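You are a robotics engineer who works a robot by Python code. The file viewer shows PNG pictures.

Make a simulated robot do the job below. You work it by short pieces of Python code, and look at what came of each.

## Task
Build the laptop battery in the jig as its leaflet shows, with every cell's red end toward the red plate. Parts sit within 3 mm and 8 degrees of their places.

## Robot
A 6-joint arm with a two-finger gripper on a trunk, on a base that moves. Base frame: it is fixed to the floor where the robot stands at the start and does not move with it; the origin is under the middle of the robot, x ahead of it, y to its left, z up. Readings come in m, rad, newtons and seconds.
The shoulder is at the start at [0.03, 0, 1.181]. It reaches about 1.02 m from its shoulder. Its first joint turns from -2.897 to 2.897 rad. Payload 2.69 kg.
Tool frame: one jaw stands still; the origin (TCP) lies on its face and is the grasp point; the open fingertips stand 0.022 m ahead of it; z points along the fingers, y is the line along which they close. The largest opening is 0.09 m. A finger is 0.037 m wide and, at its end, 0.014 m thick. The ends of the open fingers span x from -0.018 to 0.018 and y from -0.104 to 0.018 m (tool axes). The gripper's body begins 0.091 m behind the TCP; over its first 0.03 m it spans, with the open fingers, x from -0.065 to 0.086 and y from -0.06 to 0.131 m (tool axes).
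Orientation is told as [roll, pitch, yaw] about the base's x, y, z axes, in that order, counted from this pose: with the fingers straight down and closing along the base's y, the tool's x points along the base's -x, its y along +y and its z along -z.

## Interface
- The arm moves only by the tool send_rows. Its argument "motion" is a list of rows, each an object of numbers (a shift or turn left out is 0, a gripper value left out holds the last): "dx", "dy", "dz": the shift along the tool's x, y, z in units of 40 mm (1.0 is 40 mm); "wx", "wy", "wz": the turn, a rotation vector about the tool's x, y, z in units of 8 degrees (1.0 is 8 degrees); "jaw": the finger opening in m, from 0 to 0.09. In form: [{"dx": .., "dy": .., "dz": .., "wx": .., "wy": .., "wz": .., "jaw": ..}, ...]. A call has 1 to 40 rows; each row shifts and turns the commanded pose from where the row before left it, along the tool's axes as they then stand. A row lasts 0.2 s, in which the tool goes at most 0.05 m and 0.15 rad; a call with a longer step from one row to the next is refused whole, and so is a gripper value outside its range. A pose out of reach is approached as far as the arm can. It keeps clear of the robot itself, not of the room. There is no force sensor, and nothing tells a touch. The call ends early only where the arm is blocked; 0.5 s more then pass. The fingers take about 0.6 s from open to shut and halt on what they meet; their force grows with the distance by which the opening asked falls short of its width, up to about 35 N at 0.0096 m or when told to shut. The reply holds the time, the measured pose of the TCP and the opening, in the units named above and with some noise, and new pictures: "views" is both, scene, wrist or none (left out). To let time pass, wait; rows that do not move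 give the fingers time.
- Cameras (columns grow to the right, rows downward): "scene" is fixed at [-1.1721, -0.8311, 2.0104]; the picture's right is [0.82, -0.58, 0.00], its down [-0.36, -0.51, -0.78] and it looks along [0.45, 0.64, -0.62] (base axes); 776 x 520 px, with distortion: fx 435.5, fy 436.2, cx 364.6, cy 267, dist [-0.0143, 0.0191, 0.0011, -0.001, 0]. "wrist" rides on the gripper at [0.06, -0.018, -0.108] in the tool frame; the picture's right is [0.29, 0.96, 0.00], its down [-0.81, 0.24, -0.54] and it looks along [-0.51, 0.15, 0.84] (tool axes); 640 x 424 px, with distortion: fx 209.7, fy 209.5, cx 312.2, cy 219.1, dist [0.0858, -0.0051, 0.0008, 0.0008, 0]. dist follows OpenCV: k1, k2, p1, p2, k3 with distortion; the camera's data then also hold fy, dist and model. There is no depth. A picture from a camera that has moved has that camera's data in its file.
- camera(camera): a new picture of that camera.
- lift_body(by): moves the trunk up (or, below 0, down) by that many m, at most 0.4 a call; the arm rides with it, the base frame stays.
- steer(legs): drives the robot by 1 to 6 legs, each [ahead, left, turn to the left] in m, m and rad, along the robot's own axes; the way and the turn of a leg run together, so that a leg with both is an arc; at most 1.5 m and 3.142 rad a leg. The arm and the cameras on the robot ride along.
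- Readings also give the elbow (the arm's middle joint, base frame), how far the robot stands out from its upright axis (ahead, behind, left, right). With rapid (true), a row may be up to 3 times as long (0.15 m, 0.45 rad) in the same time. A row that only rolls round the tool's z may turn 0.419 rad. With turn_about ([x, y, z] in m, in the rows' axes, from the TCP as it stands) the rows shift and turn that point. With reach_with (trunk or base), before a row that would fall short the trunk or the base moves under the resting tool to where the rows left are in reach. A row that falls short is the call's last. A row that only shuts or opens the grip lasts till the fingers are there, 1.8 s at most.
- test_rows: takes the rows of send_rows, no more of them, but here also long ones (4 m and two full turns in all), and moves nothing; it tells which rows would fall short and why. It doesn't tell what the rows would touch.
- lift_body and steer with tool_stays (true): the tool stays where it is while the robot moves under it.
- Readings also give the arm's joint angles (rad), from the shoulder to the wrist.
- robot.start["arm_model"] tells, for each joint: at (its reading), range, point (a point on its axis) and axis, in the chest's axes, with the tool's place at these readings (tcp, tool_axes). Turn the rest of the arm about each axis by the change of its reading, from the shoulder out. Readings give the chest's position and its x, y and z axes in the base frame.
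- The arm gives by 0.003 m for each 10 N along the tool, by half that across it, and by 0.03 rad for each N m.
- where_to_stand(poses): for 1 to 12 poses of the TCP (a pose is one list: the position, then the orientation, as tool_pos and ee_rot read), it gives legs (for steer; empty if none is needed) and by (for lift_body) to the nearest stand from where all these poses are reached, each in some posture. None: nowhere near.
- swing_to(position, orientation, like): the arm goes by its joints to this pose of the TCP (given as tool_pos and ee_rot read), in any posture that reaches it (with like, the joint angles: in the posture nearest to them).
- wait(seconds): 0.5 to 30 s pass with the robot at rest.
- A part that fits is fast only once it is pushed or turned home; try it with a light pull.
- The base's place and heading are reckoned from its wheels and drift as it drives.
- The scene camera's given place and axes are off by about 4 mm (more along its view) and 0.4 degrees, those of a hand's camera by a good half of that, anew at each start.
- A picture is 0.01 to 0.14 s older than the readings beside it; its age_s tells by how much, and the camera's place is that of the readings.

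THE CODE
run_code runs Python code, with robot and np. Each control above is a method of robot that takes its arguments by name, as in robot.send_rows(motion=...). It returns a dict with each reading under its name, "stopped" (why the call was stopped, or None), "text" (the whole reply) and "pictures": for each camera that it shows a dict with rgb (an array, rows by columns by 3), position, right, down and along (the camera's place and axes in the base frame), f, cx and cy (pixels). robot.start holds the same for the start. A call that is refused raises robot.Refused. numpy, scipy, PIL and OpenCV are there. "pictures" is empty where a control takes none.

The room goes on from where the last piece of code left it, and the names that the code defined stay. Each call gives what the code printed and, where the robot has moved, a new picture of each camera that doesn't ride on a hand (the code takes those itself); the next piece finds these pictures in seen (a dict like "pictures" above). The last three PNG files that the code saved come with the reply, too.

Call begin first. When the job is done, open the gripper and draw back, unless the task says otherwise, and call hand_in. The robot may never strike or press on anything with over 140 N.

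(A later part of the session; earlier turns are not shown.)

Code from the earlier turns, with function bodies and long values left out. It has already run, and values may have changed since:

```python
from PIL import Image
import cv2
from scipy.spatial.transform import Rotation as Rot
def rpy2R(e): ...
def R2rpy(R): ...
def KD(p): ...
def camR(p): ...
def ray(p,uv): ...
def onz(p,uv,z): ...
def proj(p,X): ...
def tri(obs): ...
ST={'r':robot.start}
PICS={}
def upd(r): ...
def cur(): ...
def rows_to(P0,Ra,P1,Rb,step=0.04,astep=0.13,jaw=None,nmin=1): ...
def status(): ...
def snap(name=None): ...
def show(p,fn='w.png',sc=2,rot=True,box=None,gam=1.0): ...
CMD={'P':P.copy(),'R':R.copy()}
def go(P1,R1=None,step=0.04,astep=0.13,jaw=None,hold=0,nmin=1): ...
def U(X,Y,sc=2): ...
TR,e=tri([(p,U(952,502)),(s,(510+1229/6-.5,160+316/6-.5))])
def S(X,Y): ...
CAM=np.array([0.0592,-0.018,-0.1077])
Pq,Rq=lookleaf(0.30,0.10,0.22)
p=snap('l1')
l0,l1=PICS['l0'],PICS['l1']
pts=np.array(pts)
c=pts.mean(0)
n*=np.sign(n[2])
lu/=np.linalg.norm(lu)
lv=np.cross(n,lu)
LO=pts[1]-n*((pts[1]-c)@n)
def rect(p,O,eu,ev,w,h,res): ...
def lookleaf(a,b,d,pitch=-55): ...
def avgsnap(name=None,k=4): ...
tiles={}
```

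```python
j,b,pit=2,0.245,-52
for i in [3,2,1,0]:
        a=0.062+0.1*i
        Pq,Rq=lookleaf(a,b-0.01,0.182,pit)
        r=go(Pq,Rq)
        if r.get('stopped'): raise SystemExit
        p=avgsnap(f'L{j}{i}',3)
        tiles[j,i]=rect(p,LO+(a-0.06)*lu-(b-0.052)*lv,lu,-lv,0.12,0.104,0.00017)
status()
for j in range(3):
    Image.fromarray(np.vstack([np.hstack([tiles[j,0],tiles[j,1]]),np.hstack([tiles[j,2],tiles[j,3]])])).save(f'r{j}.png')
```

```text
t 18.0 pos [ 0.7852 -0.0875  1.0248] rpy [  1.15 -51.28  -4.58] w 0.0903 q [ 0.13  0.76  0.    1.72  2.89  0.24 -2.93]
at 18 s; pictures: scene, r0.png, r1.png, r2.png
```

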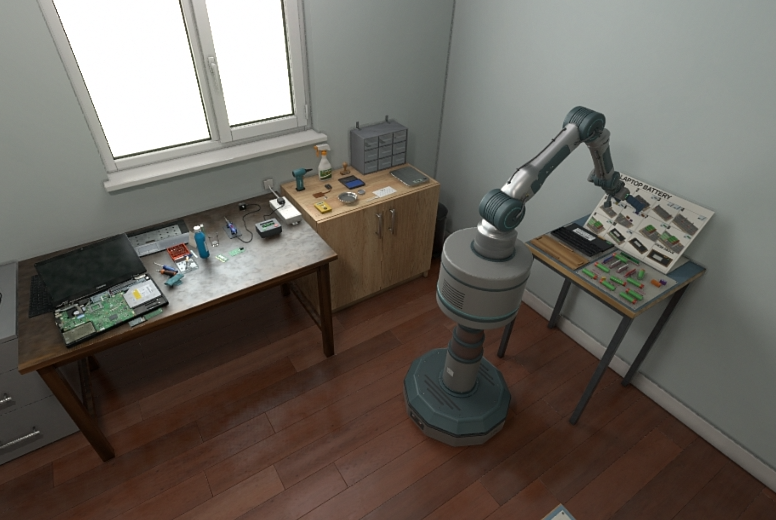

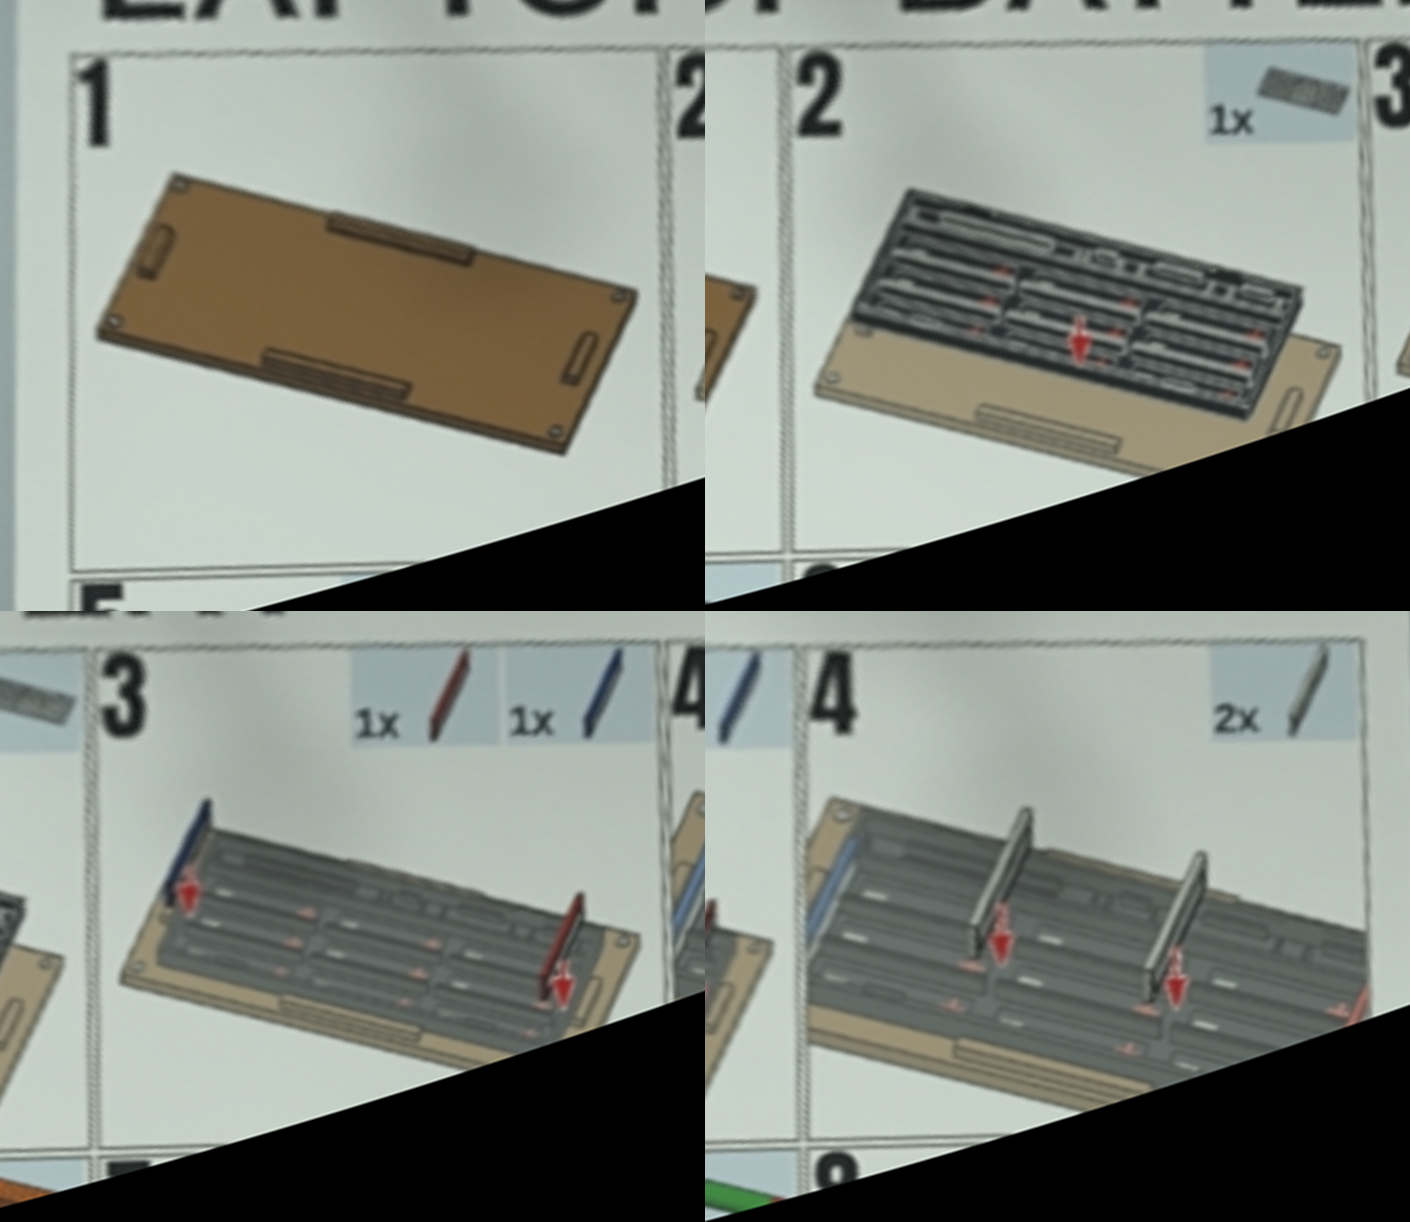

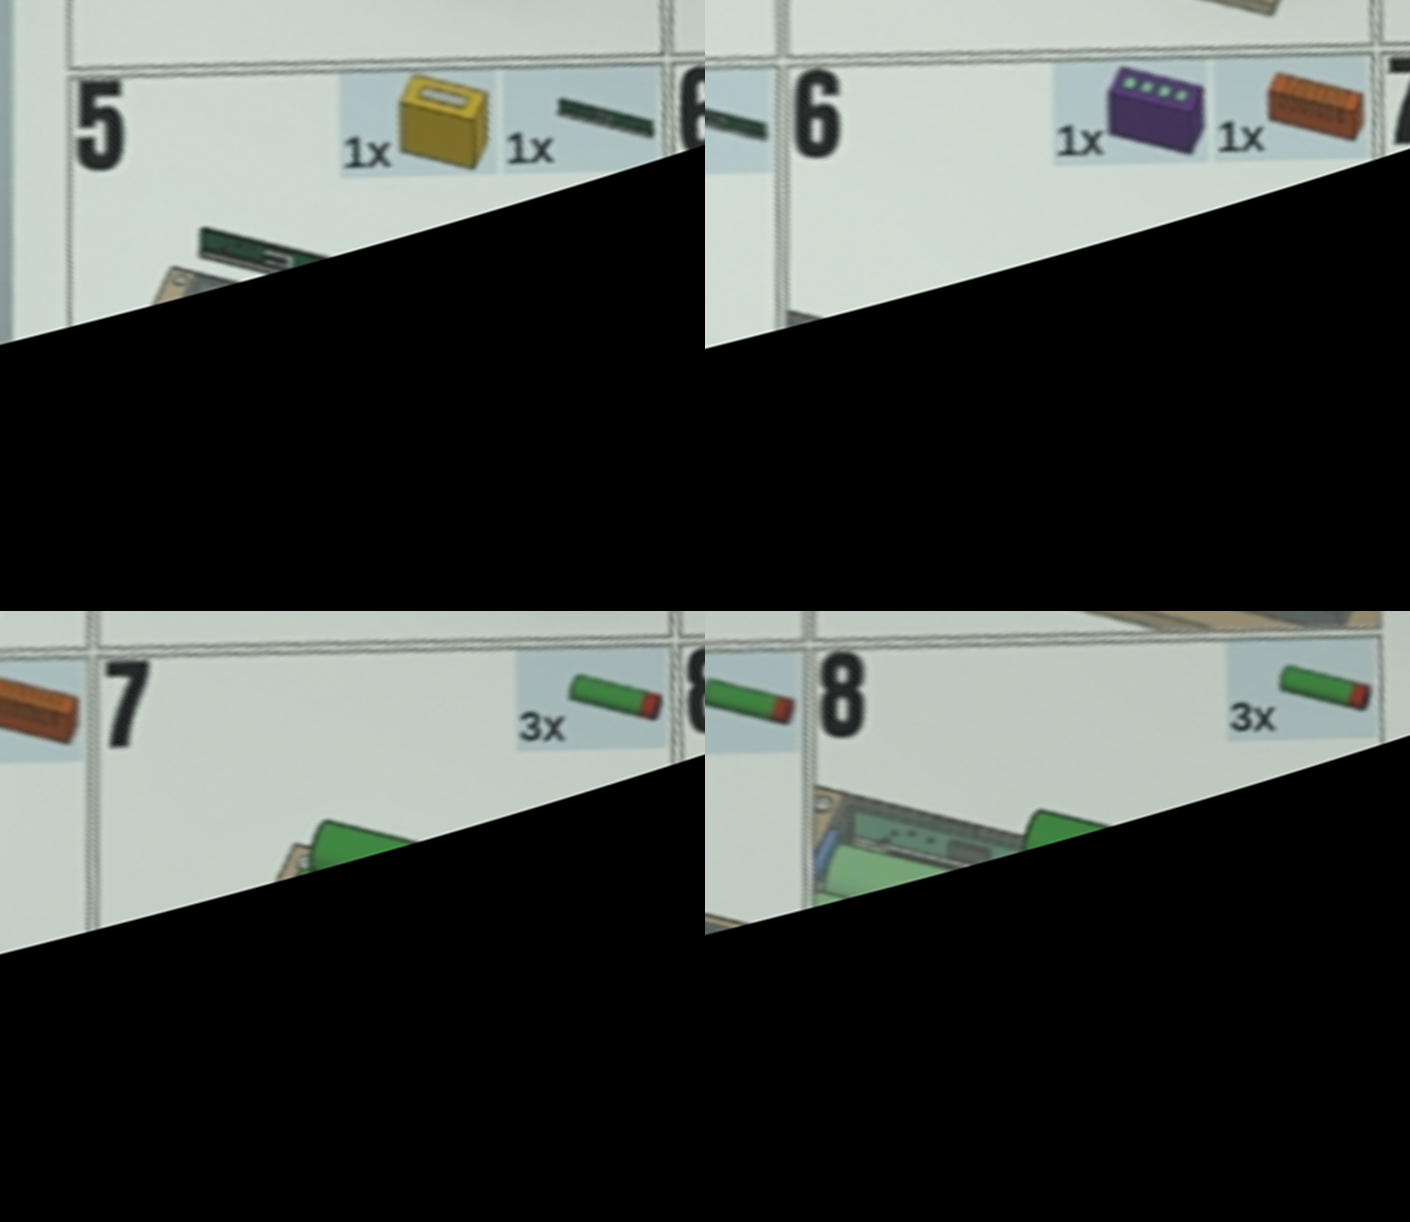

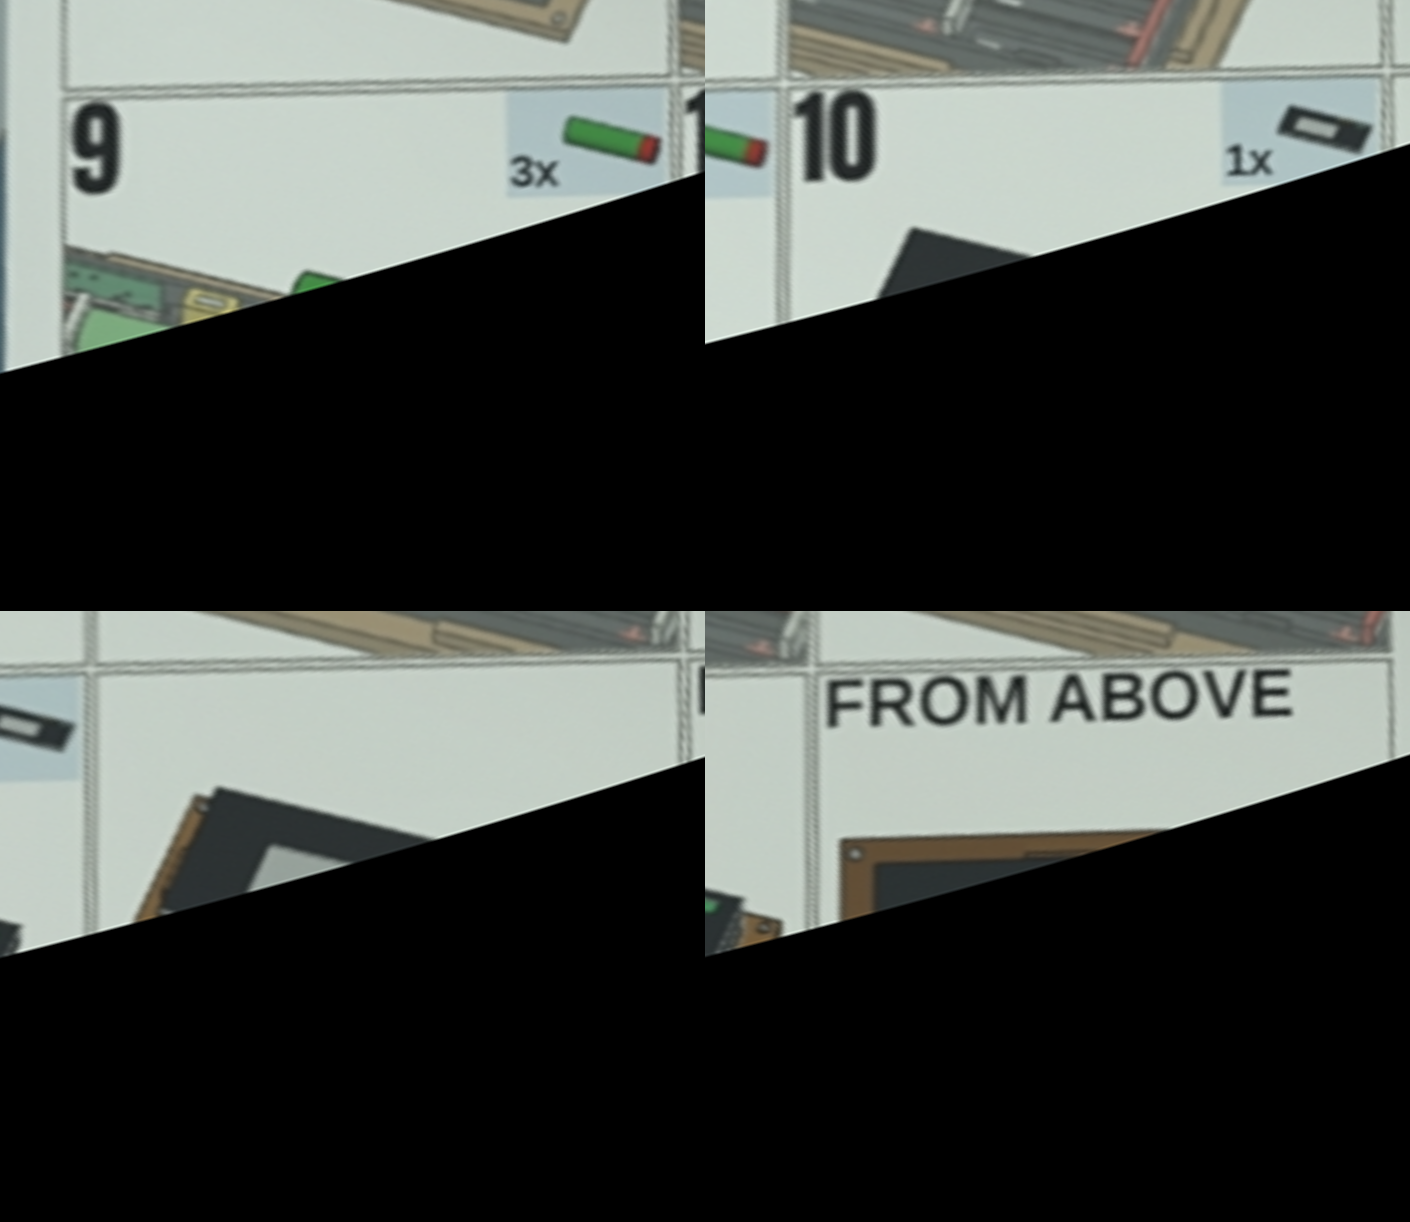

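```python
print(ST['r']['text']);print({k:v for k,v in ST['r'].items() if k not in('text','pictures')}.keys())
print(CMD)
for j,(b,pit,d) in enumerate([(0.075,-55,.175),(0.16,-55,.175),(0.245,-52,.182)]):
  for i in ([3,2,1,0] if j!=1 else [0,1,2,3]):
    p=PICS[f'L{j}{i}'];Pq,Rq=lookleaf(0.062+0.1*i,b-0.01,d,pit)
    tips=p['tp']+np.array([[x,y,0.022] for x in(-.018,.018) for y in (-.104,.018)])@p['tR'].T
    print(j,i,p['tp']-Pq,np.degrees(R2rpy(p['tR'])).round(1),((tips-c)@n).min())
```

```text
time: 18.0
tool_pos: [0.7852, -0.0875, 1.0248]
ee_rot: [0.02, -0.895, -0.08]
width: 0.0903
joint angles: [0.134, 0.763, 0.0, 1.717, 2.89, 0.244, -2.929]
elbow: [0.3351, -0.0398, 1.4476]
out of reach, approached as far as the arm can: row 3 (row 3: joint 4 at its end (1 is at the shoulder); short by 0.012 m and 0.017 rad)
joints allow a turn about the tool's z of: [5.76, 0.0]
trunk travel left (down, up): [-0.25, 0.29]
robot x, y, heading: [0.0018, 0.0009, -0.0]
stands out: [0.811, 0.27, 0.27, 0.27]
chest position: [0.0045, -0.0006, 1.1807]
chest axes: [[1.0, -0.0001, -0.0036], [0.0001, 1.0, 0.0006], [0.0036, -0.0006, 1.0]]
dict_keys(['stopped', 'time', 'tool_pos', 'ee_rot', 'width', 'joint angles', 'elbow', 'out of reach, approached as far as the arm can', "joints allow a turn about the tool's z of", 'trunk travel left (down, up)', 'robot x, y, heading', 'stands out', 'chest position', 'chest axes'])
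{'P': array([ 0.7641, -0.0255,  0.9743]), 'R': array([[-0.6133,  0.0872,  0.785 ],
       [ 0.0537,  0.9962, -0.0687],
       [-0.788 ,  0.    , -0.6157]])}
0 3 [-0.0032 -0.0003 -0.0001] [ -0.2 -54.8  -4.8] 0.03792030969456862
0 2 [-0.0012  0.0005 -0.0016] [ -0.2 -54.9  -4.9] 0.03574129960882907
0 1 [-0.0005 -0.001  -0.0024] [ -0.2 -54.9  -4.9] 0.034688332079119234
0 0 [-0.0054 -0.046  -0.0003] [  0.3 -54.4  -4.8] 0.03505521557692368
1 0 [ 0.023  -0.05    0.0468] [  0.7 -54.5  -4.8] 0.031027013854324995
1 1 [ 0.0232 -0.0488  0.0458] [  0.9 -54.4  -4.9] 0.030548214535896036
1 2 [ 0.0227 -0.0476  0.0455] [  0.9 -54.4  -4.8] 0.03076920539745887
1 3 [ 0.0263 -0.0509  0.047 ] [  0.9 -54.4  -4.8] 0.028047870576069386
2 3 [ 0.0267 -0.0486  0.0463] [  1.  -51.6  -5.1] 0.030407529819724267
2 2 [ 0.023  -0.0505  0.047 ] [  1.3 -51.5  -5.2] 0.033367522963821235
2 1 [ 0.022  -0.0504  0.0513] [  1.  -51.5  -5. ] 0.03651812363334126
2 0 [ 0.0211 -0.062   0.0505] [  1.1 -51.3  -4.6] 0.03505834731769081
at 18 s; pictures: none, as the robot has not moved
```

```python
class Short(Exception): pass
def sync():
    CMD['P'],CMD['R']=cur()
def send(rows):
    r=upd(robot.send_rows(motion=rows))
    bad=[k for k in r if 'reach' in k]
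    if r.get('stopped') or bad:
        print(r['text']);sync();raise Short()
    return r
def go(P1,R1=None,step=0.04,astep=0.13,jaw=None,hold=0,nmin=1,test=True):
    P1=np.array(P1,float)
    if R1 is None: R1=CMD['R']
    rows=rows_to(CMD['P'],CMD['R'],P1,R1,step,astep,jaw,nmin)+[{'dx':0.0}]*hold
    if test and len(rows)<=40:
        t=robot.test_rows(motion=rows)['text']
        if 'every row is in reach' not in t: print(t);raise Short()
    for i in range(0,len(rows),40): r=send(rows[i:i+40])
    CMD['P'],CMD['R']=P1.copy(),R1.copy()
    Pm,Rm=cur()
    if np.linalg.norm(Pm-P1)>0.006: print('WARN off by',Pm-P1)
    return r
sync()
go([0.62,-0.2,1.12]);status()
r=upd(robot.swing_to(position=[0.58,-0.2,1.12],orientation=[0,np.radians(-20),np.radians(-5)],like=[0.35,0.4,0,2.0,0,0.5,-0.3]));print(r['text']);sync()
```

```text
t 19.9 pos [ 0.6204 -0.1979  1.1184] rpy [  1.78 -51.11  -5.1 ] w 0.0903 q [ 0.44  0.38  0.    2.12  2.17  0.36 -2.42]
time: 23.0
tool_pos: [0.5789, -0.2007, 1.1191]
ee_rot: [0.004, -0.348, -0.09]
width: 0.0903
joint angles: [0.393, 0.372, 0.0, 1.862, 0.19, 0.581, -0.445]
elbow: [0.2002, -0.0704, 1.5446]
trunk travel left (down, up): [-0.25, 0.29]
robot x, y, heading: [0.0018, 0.0009, -0.0]
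stands out: [0.624, 0.27, 0.27, 0.308]
chest position: [0.0029, -0.0012, 1.1797]
chest axes: [[1.0, 0.0, -0.0028], [0.0, 1.0, 0.001], [0.0028, -0.001, 1.0]]
at 23 s; pictures: scene
```

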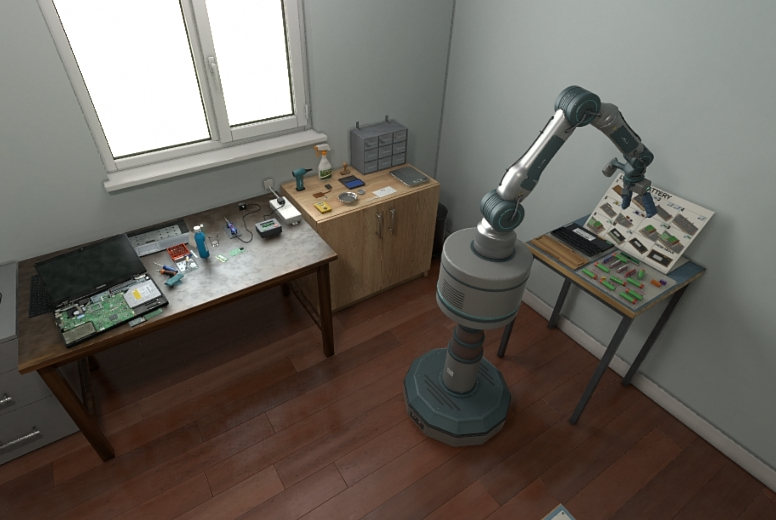

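```python
RC=PICS['l0']['tR'].T@camR(PICS['l0'])
def pixdir_tool(uv):
    q=dict(PICS['l0']);q['right'],q['down'],q['along']=RC.T
    return ray(q,uv)[0]
def lookleaf2(a,b,pitch,uv=(215,150),cl=0.03):
    X=LO+a*lu-b*lv
    R=rpy2R([0,np.radians(pitch),np.radians(-5)])
    d=R@pixdir_tool(uv)
    for D in np.arange(0.12,0.4,0.002):
        Pq=X-d*D-R@CAM
        tips=Pq+np.array([[x,y,0.022] for x in(-.018,.018) for y in (-.104,.018)])@R.T
        if ((tips-c)@n).min()>cl and tips[:,2].min()>0.89: return Pq,R,D
for j,(b,pit) in [(1,(0.165,-30)),(2,(0.252,-32))]:
    for i in ([3,2,1,0] if j==1 else [0,1,2,3]):
        a=0.062+0.1*i
        Pq,Rq,D=lookleaf2(a,b,pit)
        go(Pq,Rq,hold=1);print(D,end=' ');status()
        p=avgsnap(f'L{j}{i}',3)
        tiles[j,i]=rect(p,LO+(a-0.06)*lu-(b-0.052)*lv,lu,-lv,0.12,0.104,0.00017)
for j in (1,2):
    Image.fromarray(np.vstack([np.hstack([tiles[j,0],tiles[j,1]]),np.hstack([tiles[j,2],tiles[j,3]])])).save(f'r{j}.png')
```

```text
0.19600000000000006 t 24.8 pos [ 0.7562 -0.2614  0.9975] rpy [  0.   -29.79  -4.93] w 0.0903 q [ 0.39  0.88  0.    1.37  0.38  0.41 -0.62]
0.19600000000000006 t 26.0 pos [ 0.7665 -0.1638  0.9985] rpy [ -0.11 -30.08  -4.98] w 0.0903 q [ 0.24  0.83  0.    1.47  0.23  0.33 -0.35]
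0.19600000000000006 t 27.1 pos [ 0.7763 -0.0679  0.9997] rpy [ -0.11 -30.08  -4.98] w 0.0903 q [ 0.09  0.82  0.    1.49 -0.    0.3   0.  ]
0.19600000000000006 t 28.7 pos [0.7855 0.0315 0.9993] rpy [ -0.11 -30.08  -4.98] w 0.0903 q [-0.07  0.83  0.    1.46 -0.24  0.34  0.36]
0.19400000000000006 t 30.5 pos [0.7447 0.0343 0.9222] rpy [ -0.4  -31.97  -4.81] w 0.0903 q [-0.08  0.88  0.    1.64 -0.99  0.11  1.13]
0.19400000000000006 t 31.7 pos [ 0.7351 -0.0626  0.9194] rpy [ -0.8  -32.49  -4.64] w 0.0903 q [ 0.09  0.87  0.    1.68 -0.68  0.02  0.68]
0.19400000000000006 t 34.2 pos [ 0.7275 -0.1594  0.919 ] rpy [ -0.86 -32.6   -4.98] w 0.0903 q [ 0.25  0.89  0.    1.66 -1.99 -0.08  1.85]
0.19400000000000006 t 36.1 pos [ 0.717  -0.2606  0.9221] rpy [ -0.86 -32.6   -4.98] w 0.0903 q [ 0.42  0.92  0.    1.56 -2.15 -0.19  1.87]
at 36 s; pictures: scene, r1.png, r2.png
```

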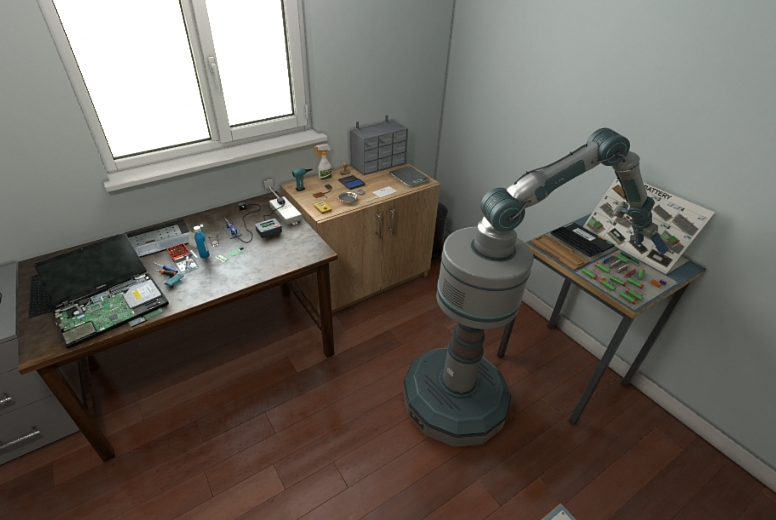

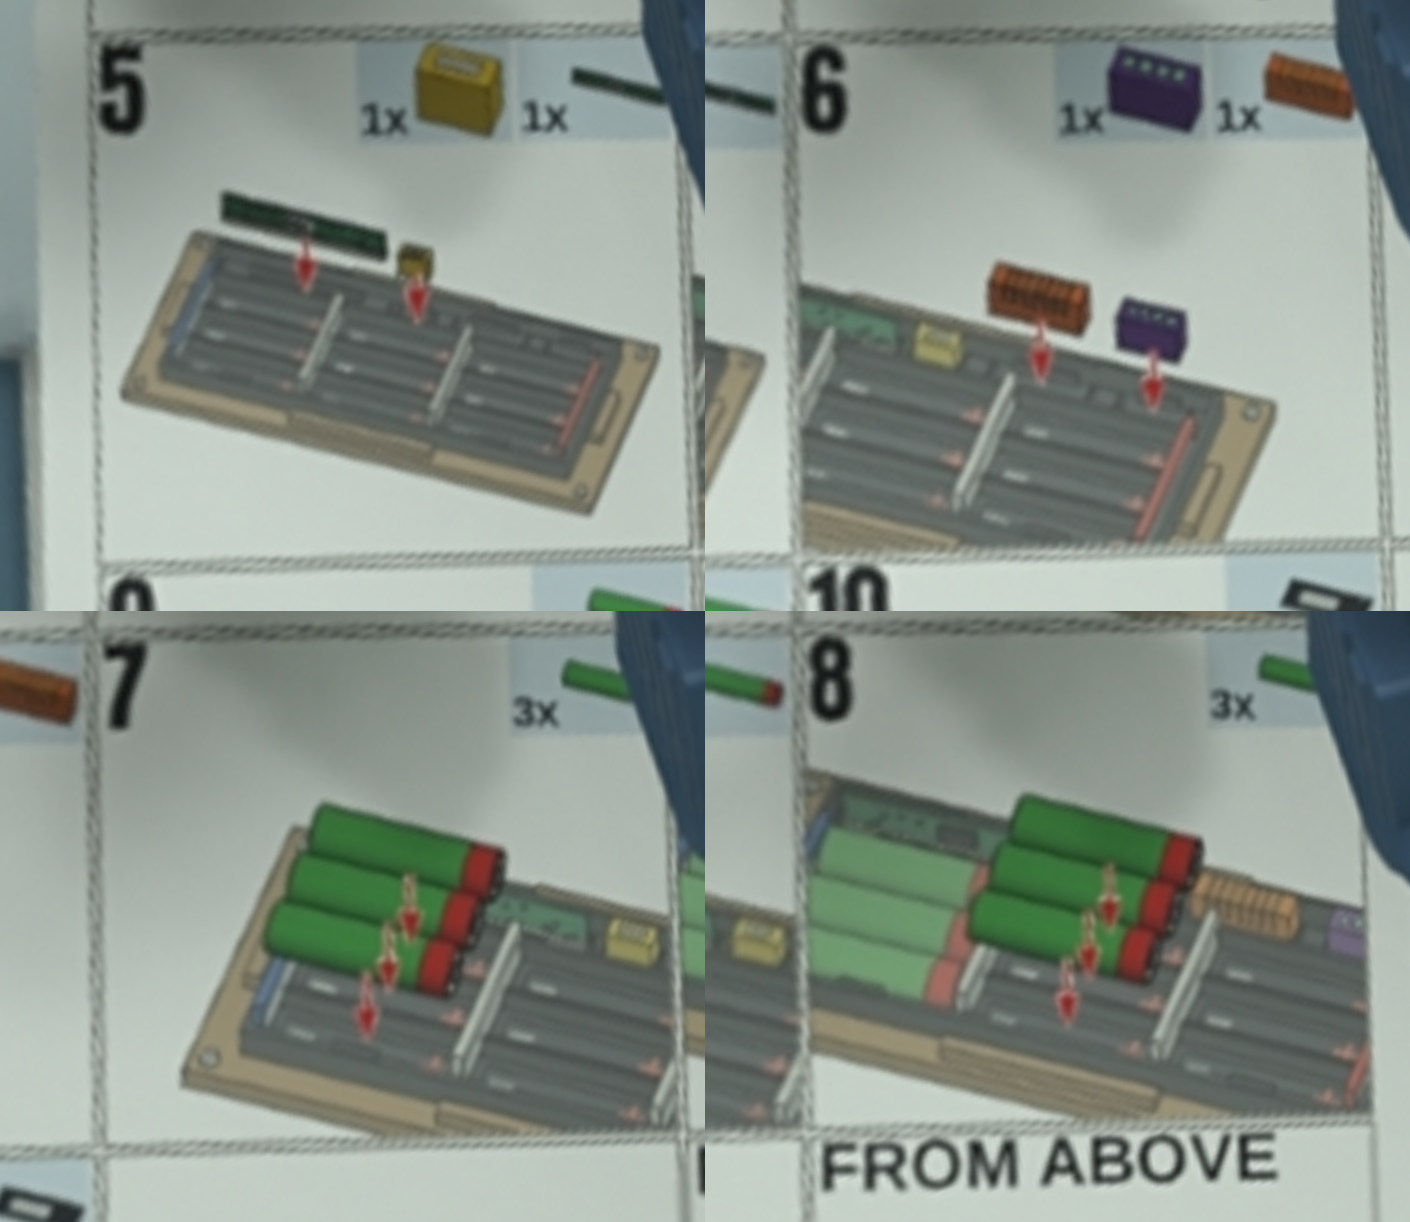

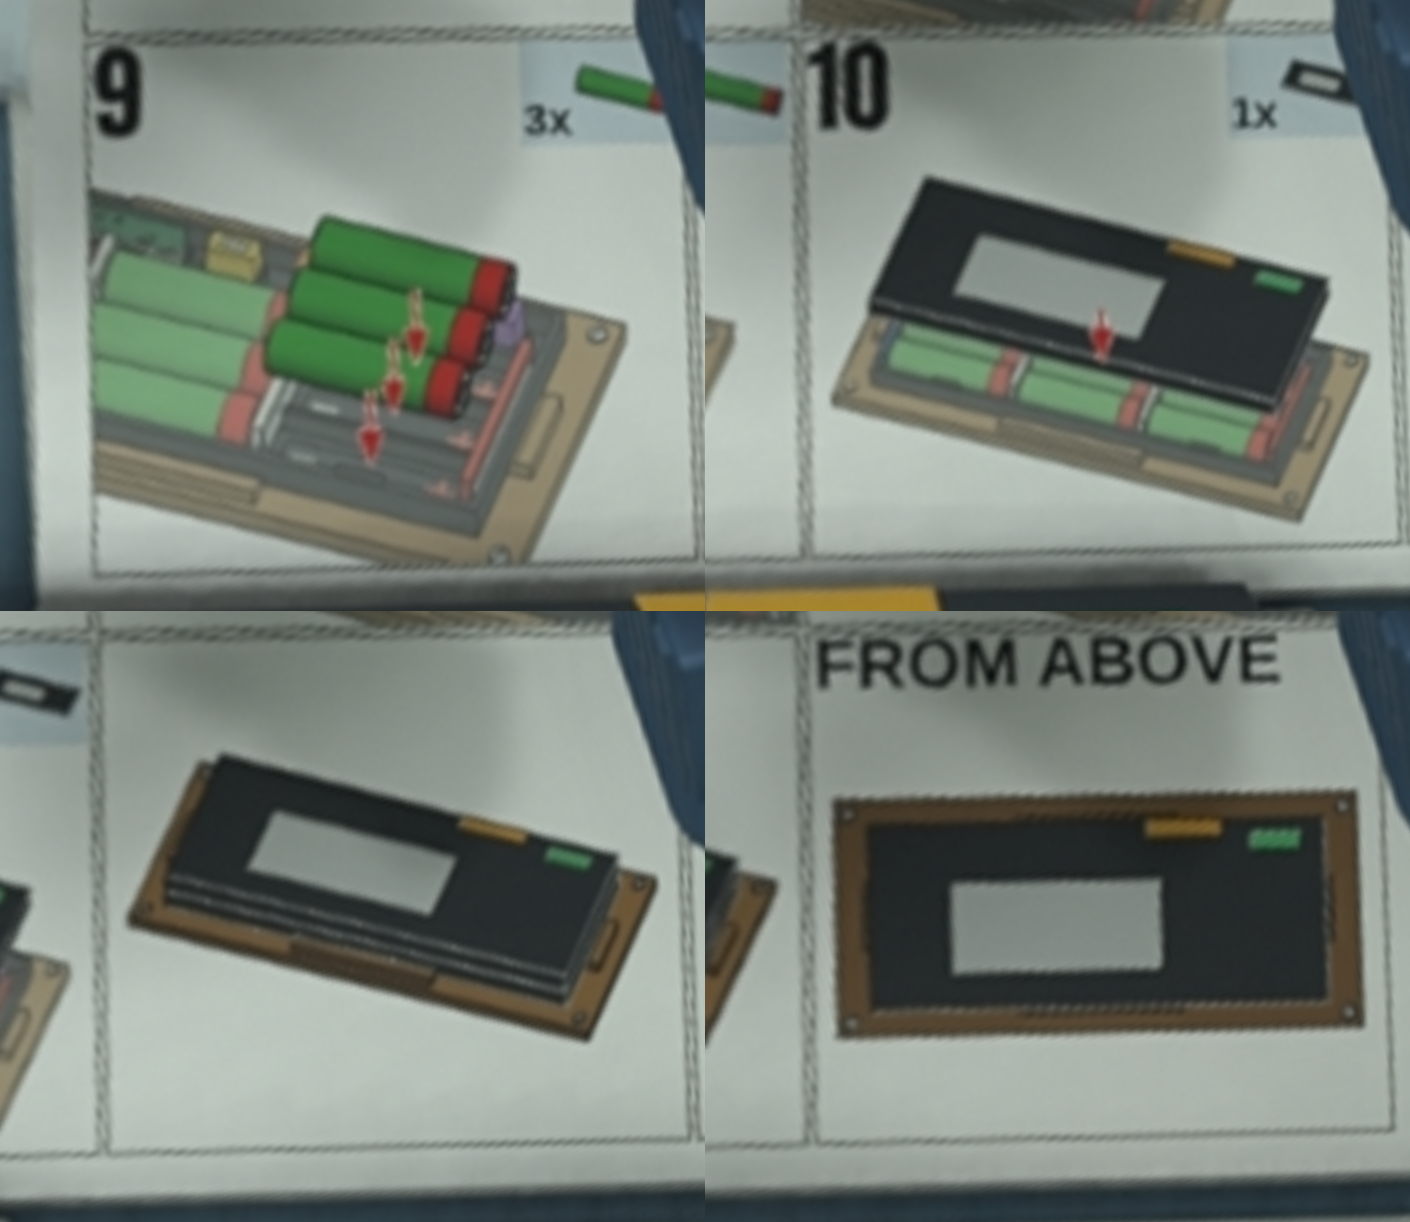

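```python
go([0.64,-0.25,1.04]);status()
r=upd(robot.swing_to(position=[0.56,-0.25,1.05],orientation=[0,0,np.radians(-5)],like=[0.4,0.5,0,1.9,0,0.7,-0.4]));status();sync()
def RY(yaw,pitch=0,roll=0): return rpy2R(np.radians([roll,pitch,yaw]))
go([0.56,-0.25,1.03],RY(-5,10),hold=1);status()
p=avgsnap('t0');show(p,'w0.png')
go([0.56,0.0,1.03],RY(-5,10),hold=1);status()
p=avgsnap('t1');show(p,'w1.png')
```

```text
t 37.4 pos [ 0.6427 -0.2464  1.0398] rpy [ -1.03 -32.54  -4.81] w 0.0903 q [ 0.45  0.59  0.    1.84 -2.33 -0.24  2.03]
t 41.0 pos [ 0.5593 -0.2497  1.0508] rpy [-0.17  0.   -4.76] w 0.0903 q [ 0.44  0.61  0.    1.64 -0.    0.89 -0.35]
t 42.2 pos [ 0.5598 -0.2492  1.0302] rpy [ 0.17 10.2  -5.27] w 0.0903 q [ 0.42  0.73  0.    1.49 -0.06  1.09 -0.29]
t 44.9 pos [ 0.5615 -0.0003  1.0318] rpy [ 0.34 10.2  -5.44] w 0.0903 q [0.01 0.62 0.   1.7  0.02 1.   0.07]
at 45 s; pictures: scene, w0.png, w1.png
```

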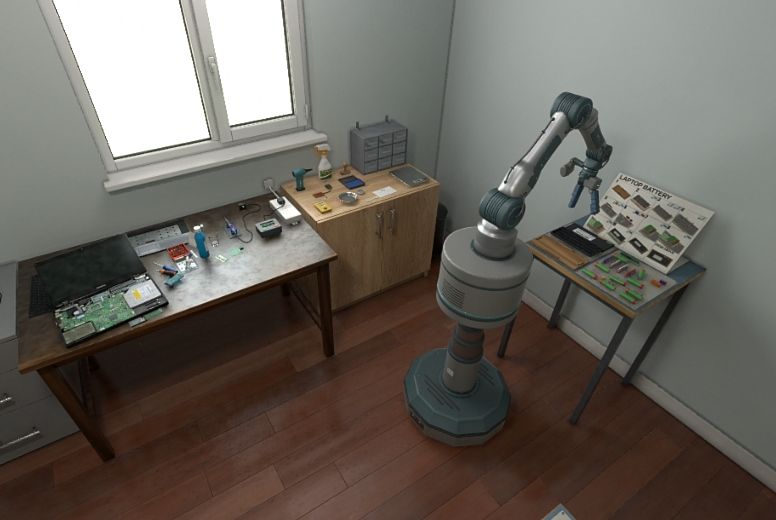

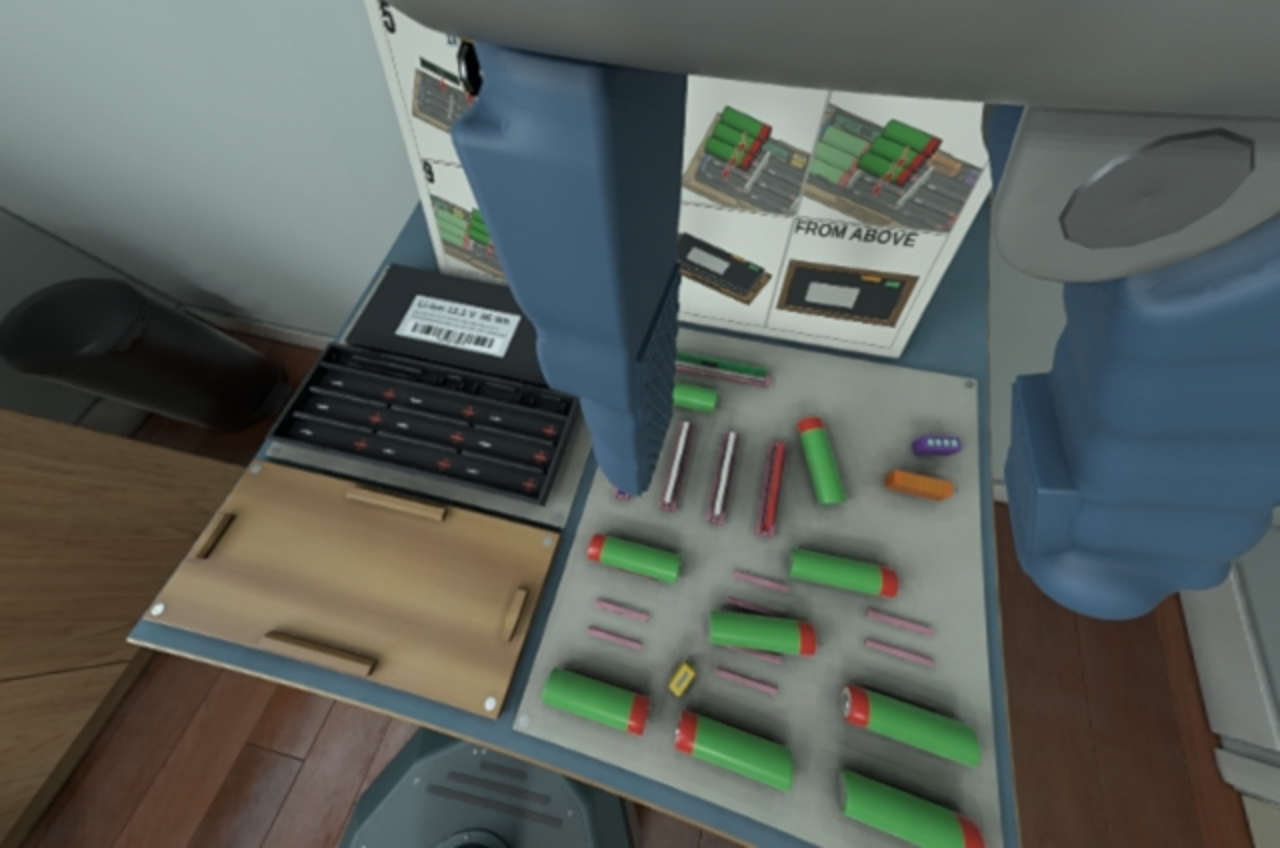

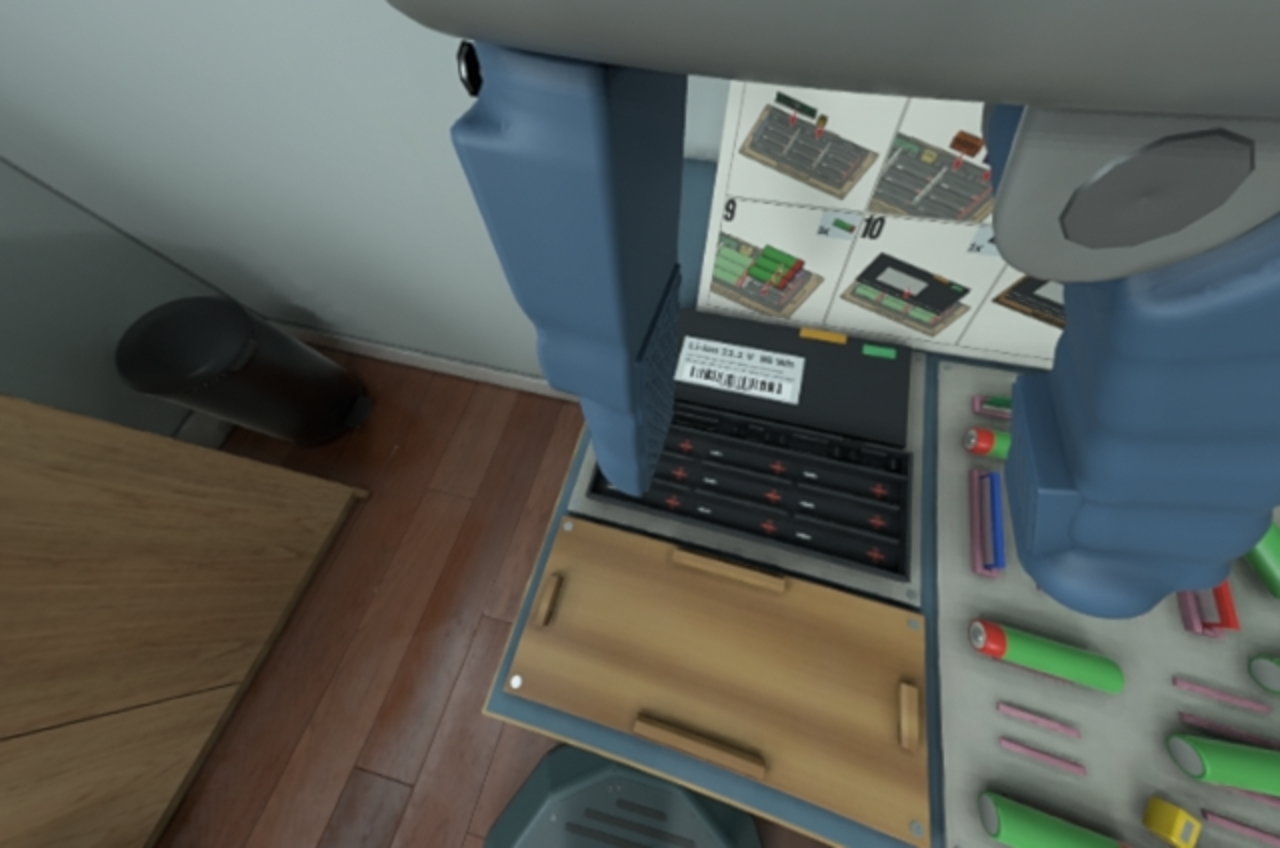

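```python
A=[]
for i in range(8):
    r=upd(robot.wait(seconds=0.5)); q=snap()
    A.append(np.r_[r['tool_pos'],r['ee_rot'],r['width'],q['position'],q['along']])
A=np.array(A);print(A);print(A.std(0)*1000);print(CMD['P'],R2rpy(CMD['R']))
qs=[snap() for i in range(4)]
print([q['position'] for q in qs],[q['age_s'] for q in qs]); print(np.std(qs[0]['rgb'].astype(float)-qs[1]['rgb']))
print(repr(qs[0]['position']),qs[0]['position'][0])
```

```text
[[ 0.5615 -0.0003  1.0318  0.006   0.178  -0.095   0.0903  0.5197 -0.0156  1.1504  0.3689  0.1229 -0.9213]
 [ 0.5615 -0.0003  1.0318  0.006   0.178  -0.095   0.0903  0.5197 -0.0156  1.1504  0.369   0.1229 -0.9212]
 [ 0.5615 -0.0003  1.0318  0.006   0.178  -0.095   0.0903  0.5197 -0.0156  1.1504  0.3689  0.1229 -0.9213]
 [ 0.5615 -0.0003  1.0318  0.006   0.178  -0.095   0.0903  0.5197 -0.0156  1.1504  0.3689  0.1229 -0.9213]
 [ 0.5615 -0.0003  1.0318  0.006   0.178  -0.095   0.0903  0.5197 -0.0156  1.1504  0.3689  0.1229 -0.9213]
 [ 0.5615 -0.0003  1.0318  0.006   0.178  -0.095   0.0903  0.5197 -0.0156  1.1504  0.3689  0.1229 -0.9212]
 [ 0.5615 -0.0003  1.0318  0.006   0.178  -0.095   0.0903  0.5197 -0.0156  1.1504  0.3689  0.1229 -0.9213]
 [ 0.5615 -0.0003  1.0318  0.006   0.178  -0.095   0.0903  0.5197 -0.0156  1.1504  0.3689  0.1229 -0.9213]]
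[0.     0.     0.     0.     0.     0.     0.     0.     0.     0.     0.0331 0.     0.0433]
[0.56 0.   1.03] [-0.      0.1745 -0.0873]
[array([ 0.5197, -0.0156,  1.1504]), array([ 0.5197, -0.0156,  1.1504]), array([ 0.5197, -0.0156,  1.1504]), array([ 0.5197, -0.0156,  1.1504])] [0.046, 0.046, 0.046, 0.046]
1.490439610243517
array([ 0.5197, -0.0156,  1.1504]) 0.5197
at 49 s; pictures: scene
```

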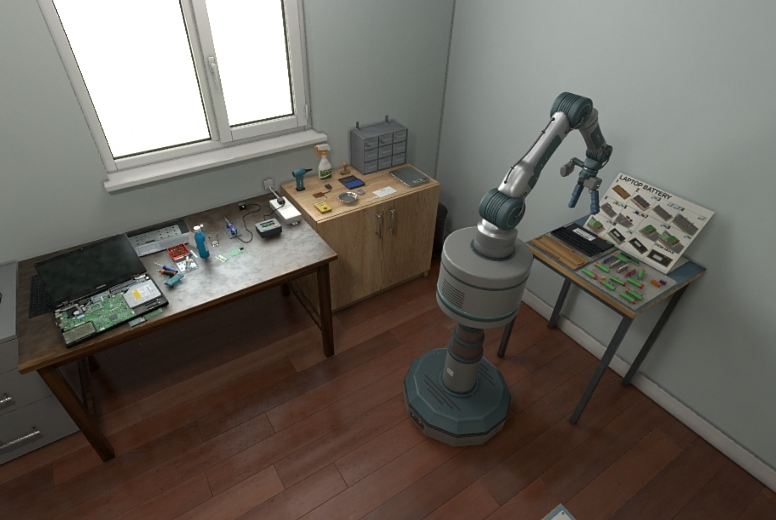

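```python
for k,q in PICS.items():
    print(k,(q['tR'].T@(q['position']-q['tp'])*1000).round(2),np.degrees(Rot.from_matrix(RC.T@q['tR'].T@camR(q)).as_rotvec()).round(2))
```

```text
l0 [  59.44  -18.42 -107.88] [-0. -0.  0.]
l1 [  61.06  -19.54 -108.67] [ 0.01 -0.08  0.06]
L03 [  60.58  -19.1  -109.02] [-0.04 -0.22  0.02]
L02 [  59.3   -18.71 -106.73] [ 0.11 -0.27 -0.11]
L01 [  60.62  -18.16 -107.71] [-0.04 -0.1  -0.  ]
L00 [  60.98  -19.2  -108.41] [-0.14 -0.18  0.02]
L10 [  59.43  -20.32 -109.15] [ 0.08 -0.1   0.05]
L11 [  60.67  -18.99 -106.64] [ 0.12 -0.16  0.08]
L12 [  59.67  -19.12 -108.95] [ 0.14 -0.17  0.08]
L13 [  60.09  -19.33 -107.23] [-0.15 -0.29  0.05]
L23 [  60.75  -19.48 -109.2 ] [ 0.07 -0.06  0.  ]
L22 [  60.19  -18.81 -110.39] [-0.01 -0.04 -0.  ]
L21 [  59.61  -19.41 -107.4 ] [-0.03 -0.3   0.16]
L20 [  60.1   -17.71 -108.24] [-0.08 -0.18  0.02]
t0 [  60.03  -18.62 -108.24] [-0.04 -0.22  0.21]
t1 [  60.61  -18.55 -109.61] [ 0.1  -0.24 -0.17]
at 49 s; pictures: none, as the robot has not moved
```

```python
def jaw(w,extra=1):
    r=send([{'jaw':float(w)}]+[{'dx':0.0}]*extra); return r['width']
ims=[]
for w in [0.06,0.04,0.03,0.02,0.01,0.0]:
    print(w,jaw(w,2))
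    q=snap(f'jaw{w}');ims.append(q['rgb'][::-1,::-1][:330,200:640])
Image.fromarray(np.vstack([np.hstack(ims[:3]),np.hstack(ims[3:])])).resize((1760,880),Image.BICUBIC).save('j.png')
```

```text
0.06 0.0599
0.04 0.0398
0.03 0.03
0.02 0.0202
0.01 0.0096
0.0 0.0001
at 55 s; pictures: scene, j.png
```

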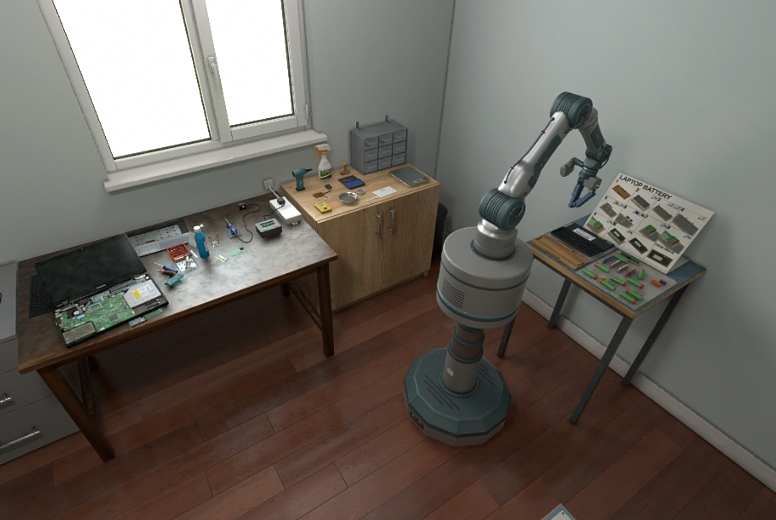

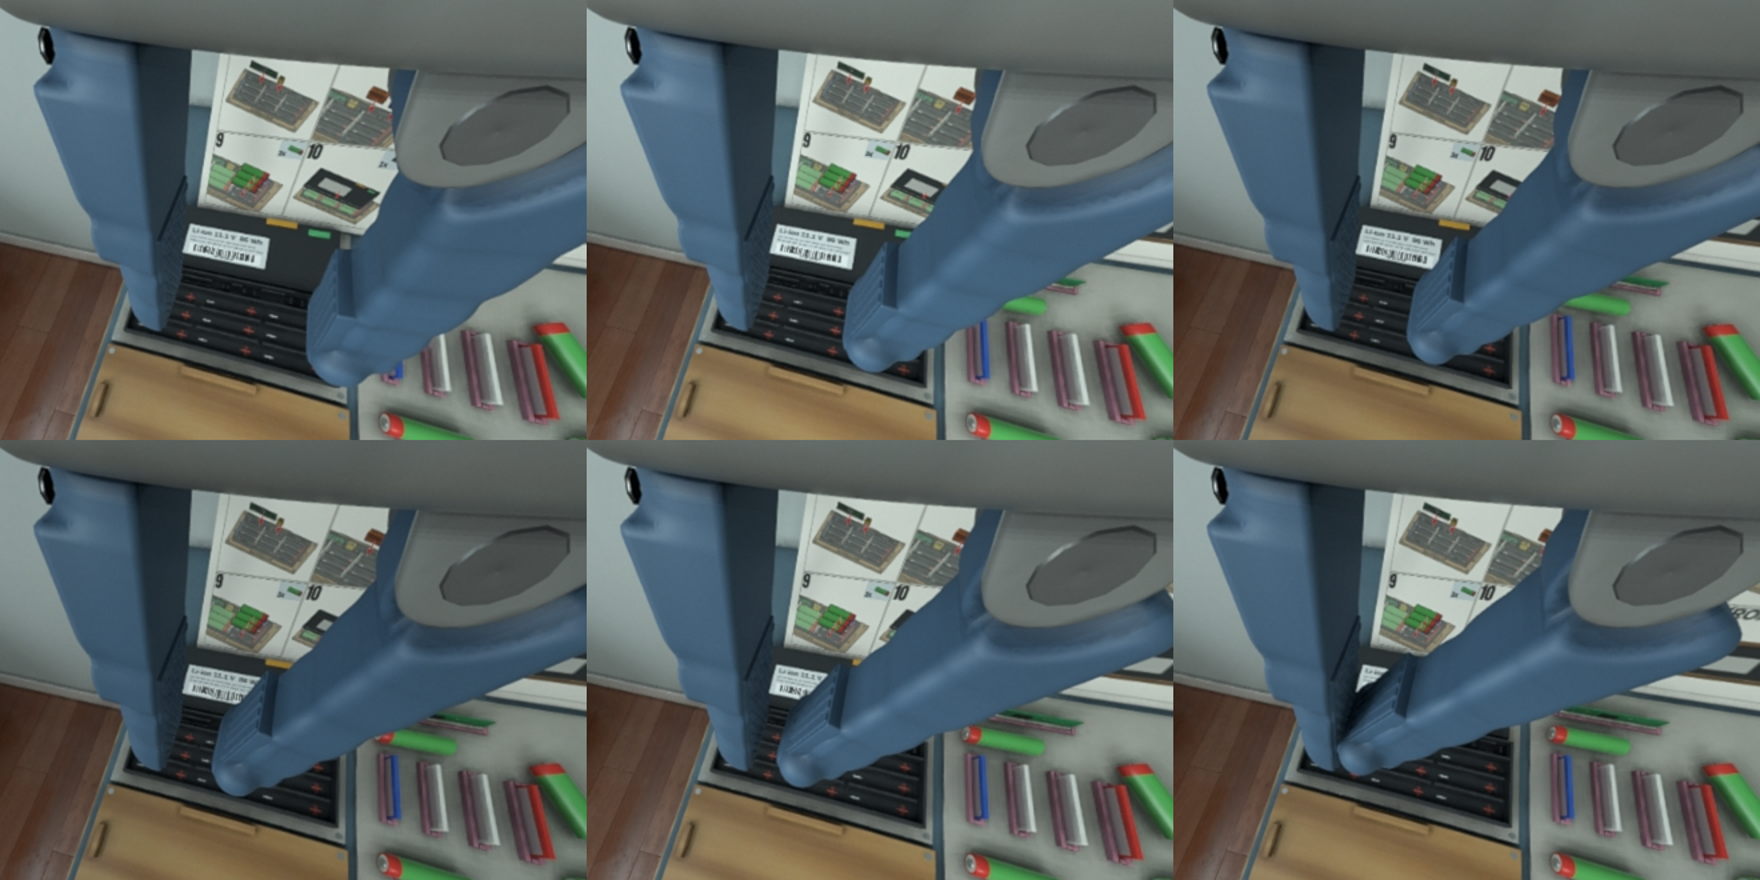

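```python
sc=seen['scene'];Cs=np.array(sc['position'])
sh=np.array([0.03,0,1.181+0.28])
dv=(Cs-sh);dv/=np.linalg.norm(dv)
W=sh+dv*0.74
zt=np.array([0,0,-1.])-dv*(-dv[2]);zt/=np.linalg.norm(zt)
Pv=W+zt*0.238
xt=Cs-Pv;xt/=np.linalg.norm(xt);zt=zt-xt*(zt@xt);zt/=np.linalg.norm(zt)
for sg in(1,-1):
    Rv=np.stack([sg*xt,np.cross(zt,sg*xt),zt],1)
    print(Pv,np.linalg.norm(Cs-Pv),proj(sc,Pv),R2rpy(Rv))
    print(robot.where_to_stand(poses=[list(Pv)+list(R2rpy(Rv))])['text'])
```

```text
[-0.6086 -0.4415  1.4986] 0.8550752276824554 [[488.9894 267.9592]] [0.     0.6417 0.6049]
legs: [[-0.15, 0.0, 0.0]]
by: 0.2
[-0.6086 -0.4415  1.4986] 0.8550752276824554 [[488.9894 267.9592]] [ 0.     -0.6417 -2.5367]
legs: [[-0.075, -0.075, 0.0]]
by: 0.2
at 55 s; pictures: scene
```

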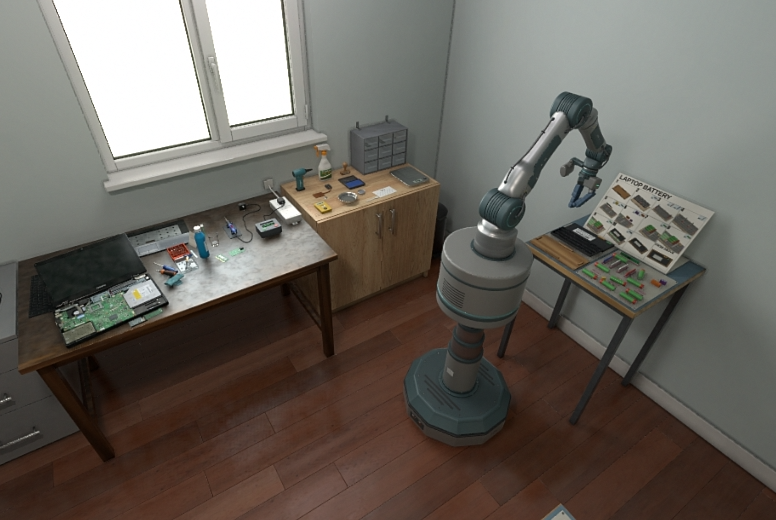

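```python
print(ST['r']['stands out'])
go([0.52,0.16,1.03],RY(0),hold=1);status();print(ST['r']['stands out'])
CAL=[]
def cal(P,R,jw=0.0):
    go(P,R,hold=2)
    q=avgsnap(None,3);q['jaw']=ST['r']['width'];CAL.append(q);return q
for P_,y_,pt in [([0.52,0.10,0.95],-5,10),([0.58,0.02,0.93],-5,15),([0.64,0.02,0.95],-5,10),([0.62,-0.09,0.93],-5,15),([0.52,-0.08,0.93],-5,15),
              ([0.50,-0.22,0.94],-5,15),([0.60,-0.20,0.94],-5,10),([0.66,-0.22,0.93],-5,10),([0.64,-0.33,0.94],-5,10),([0.50,-0.34,0.94],-5,10)]:
    cal(P_,RY(y_,pt))
status()
def sheet(ps,fn,cols=2):
    ims=[q['rgb'][::-1,::-1] for q in ps]
    while len(ims)%cols: ims.append(np.zeros_like(ims[0]))
    Image.fromarray(np.vstack([np.hstack(ims[i:i+cols]) for i in range(0,len(ims),cols)])).save(fn)
sheet(CAL[:6],'a.png');sheet(CAL[6:],'b.png')
```

```text
[0.667, 0.27, 0.27, 0.27]
t 56.7 pos [0.5239 0.1618 1.0329] rpy [ 0.17  0.   -0.11] w 0.0001 q [-0.32  0.51  0.    1.88  0.    0.75  0.32]
[0.602, 0.27, 0.304, 0.27]
WARN off by [0.0048 0.0008 0.004 ]
WARN off by [ 0.0047 -0.0026 -0.005 ]
t 70.0 pos [ 0.5013 -0.3405  0.9388] rpy [ 0.23  9.85 -5.1 ] w 0.0001 q [ 0.59  0.85  0.    1.55 -0.1   0.9  -0.44]
at 70 s; pictures: scene, a.png, b.png
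```

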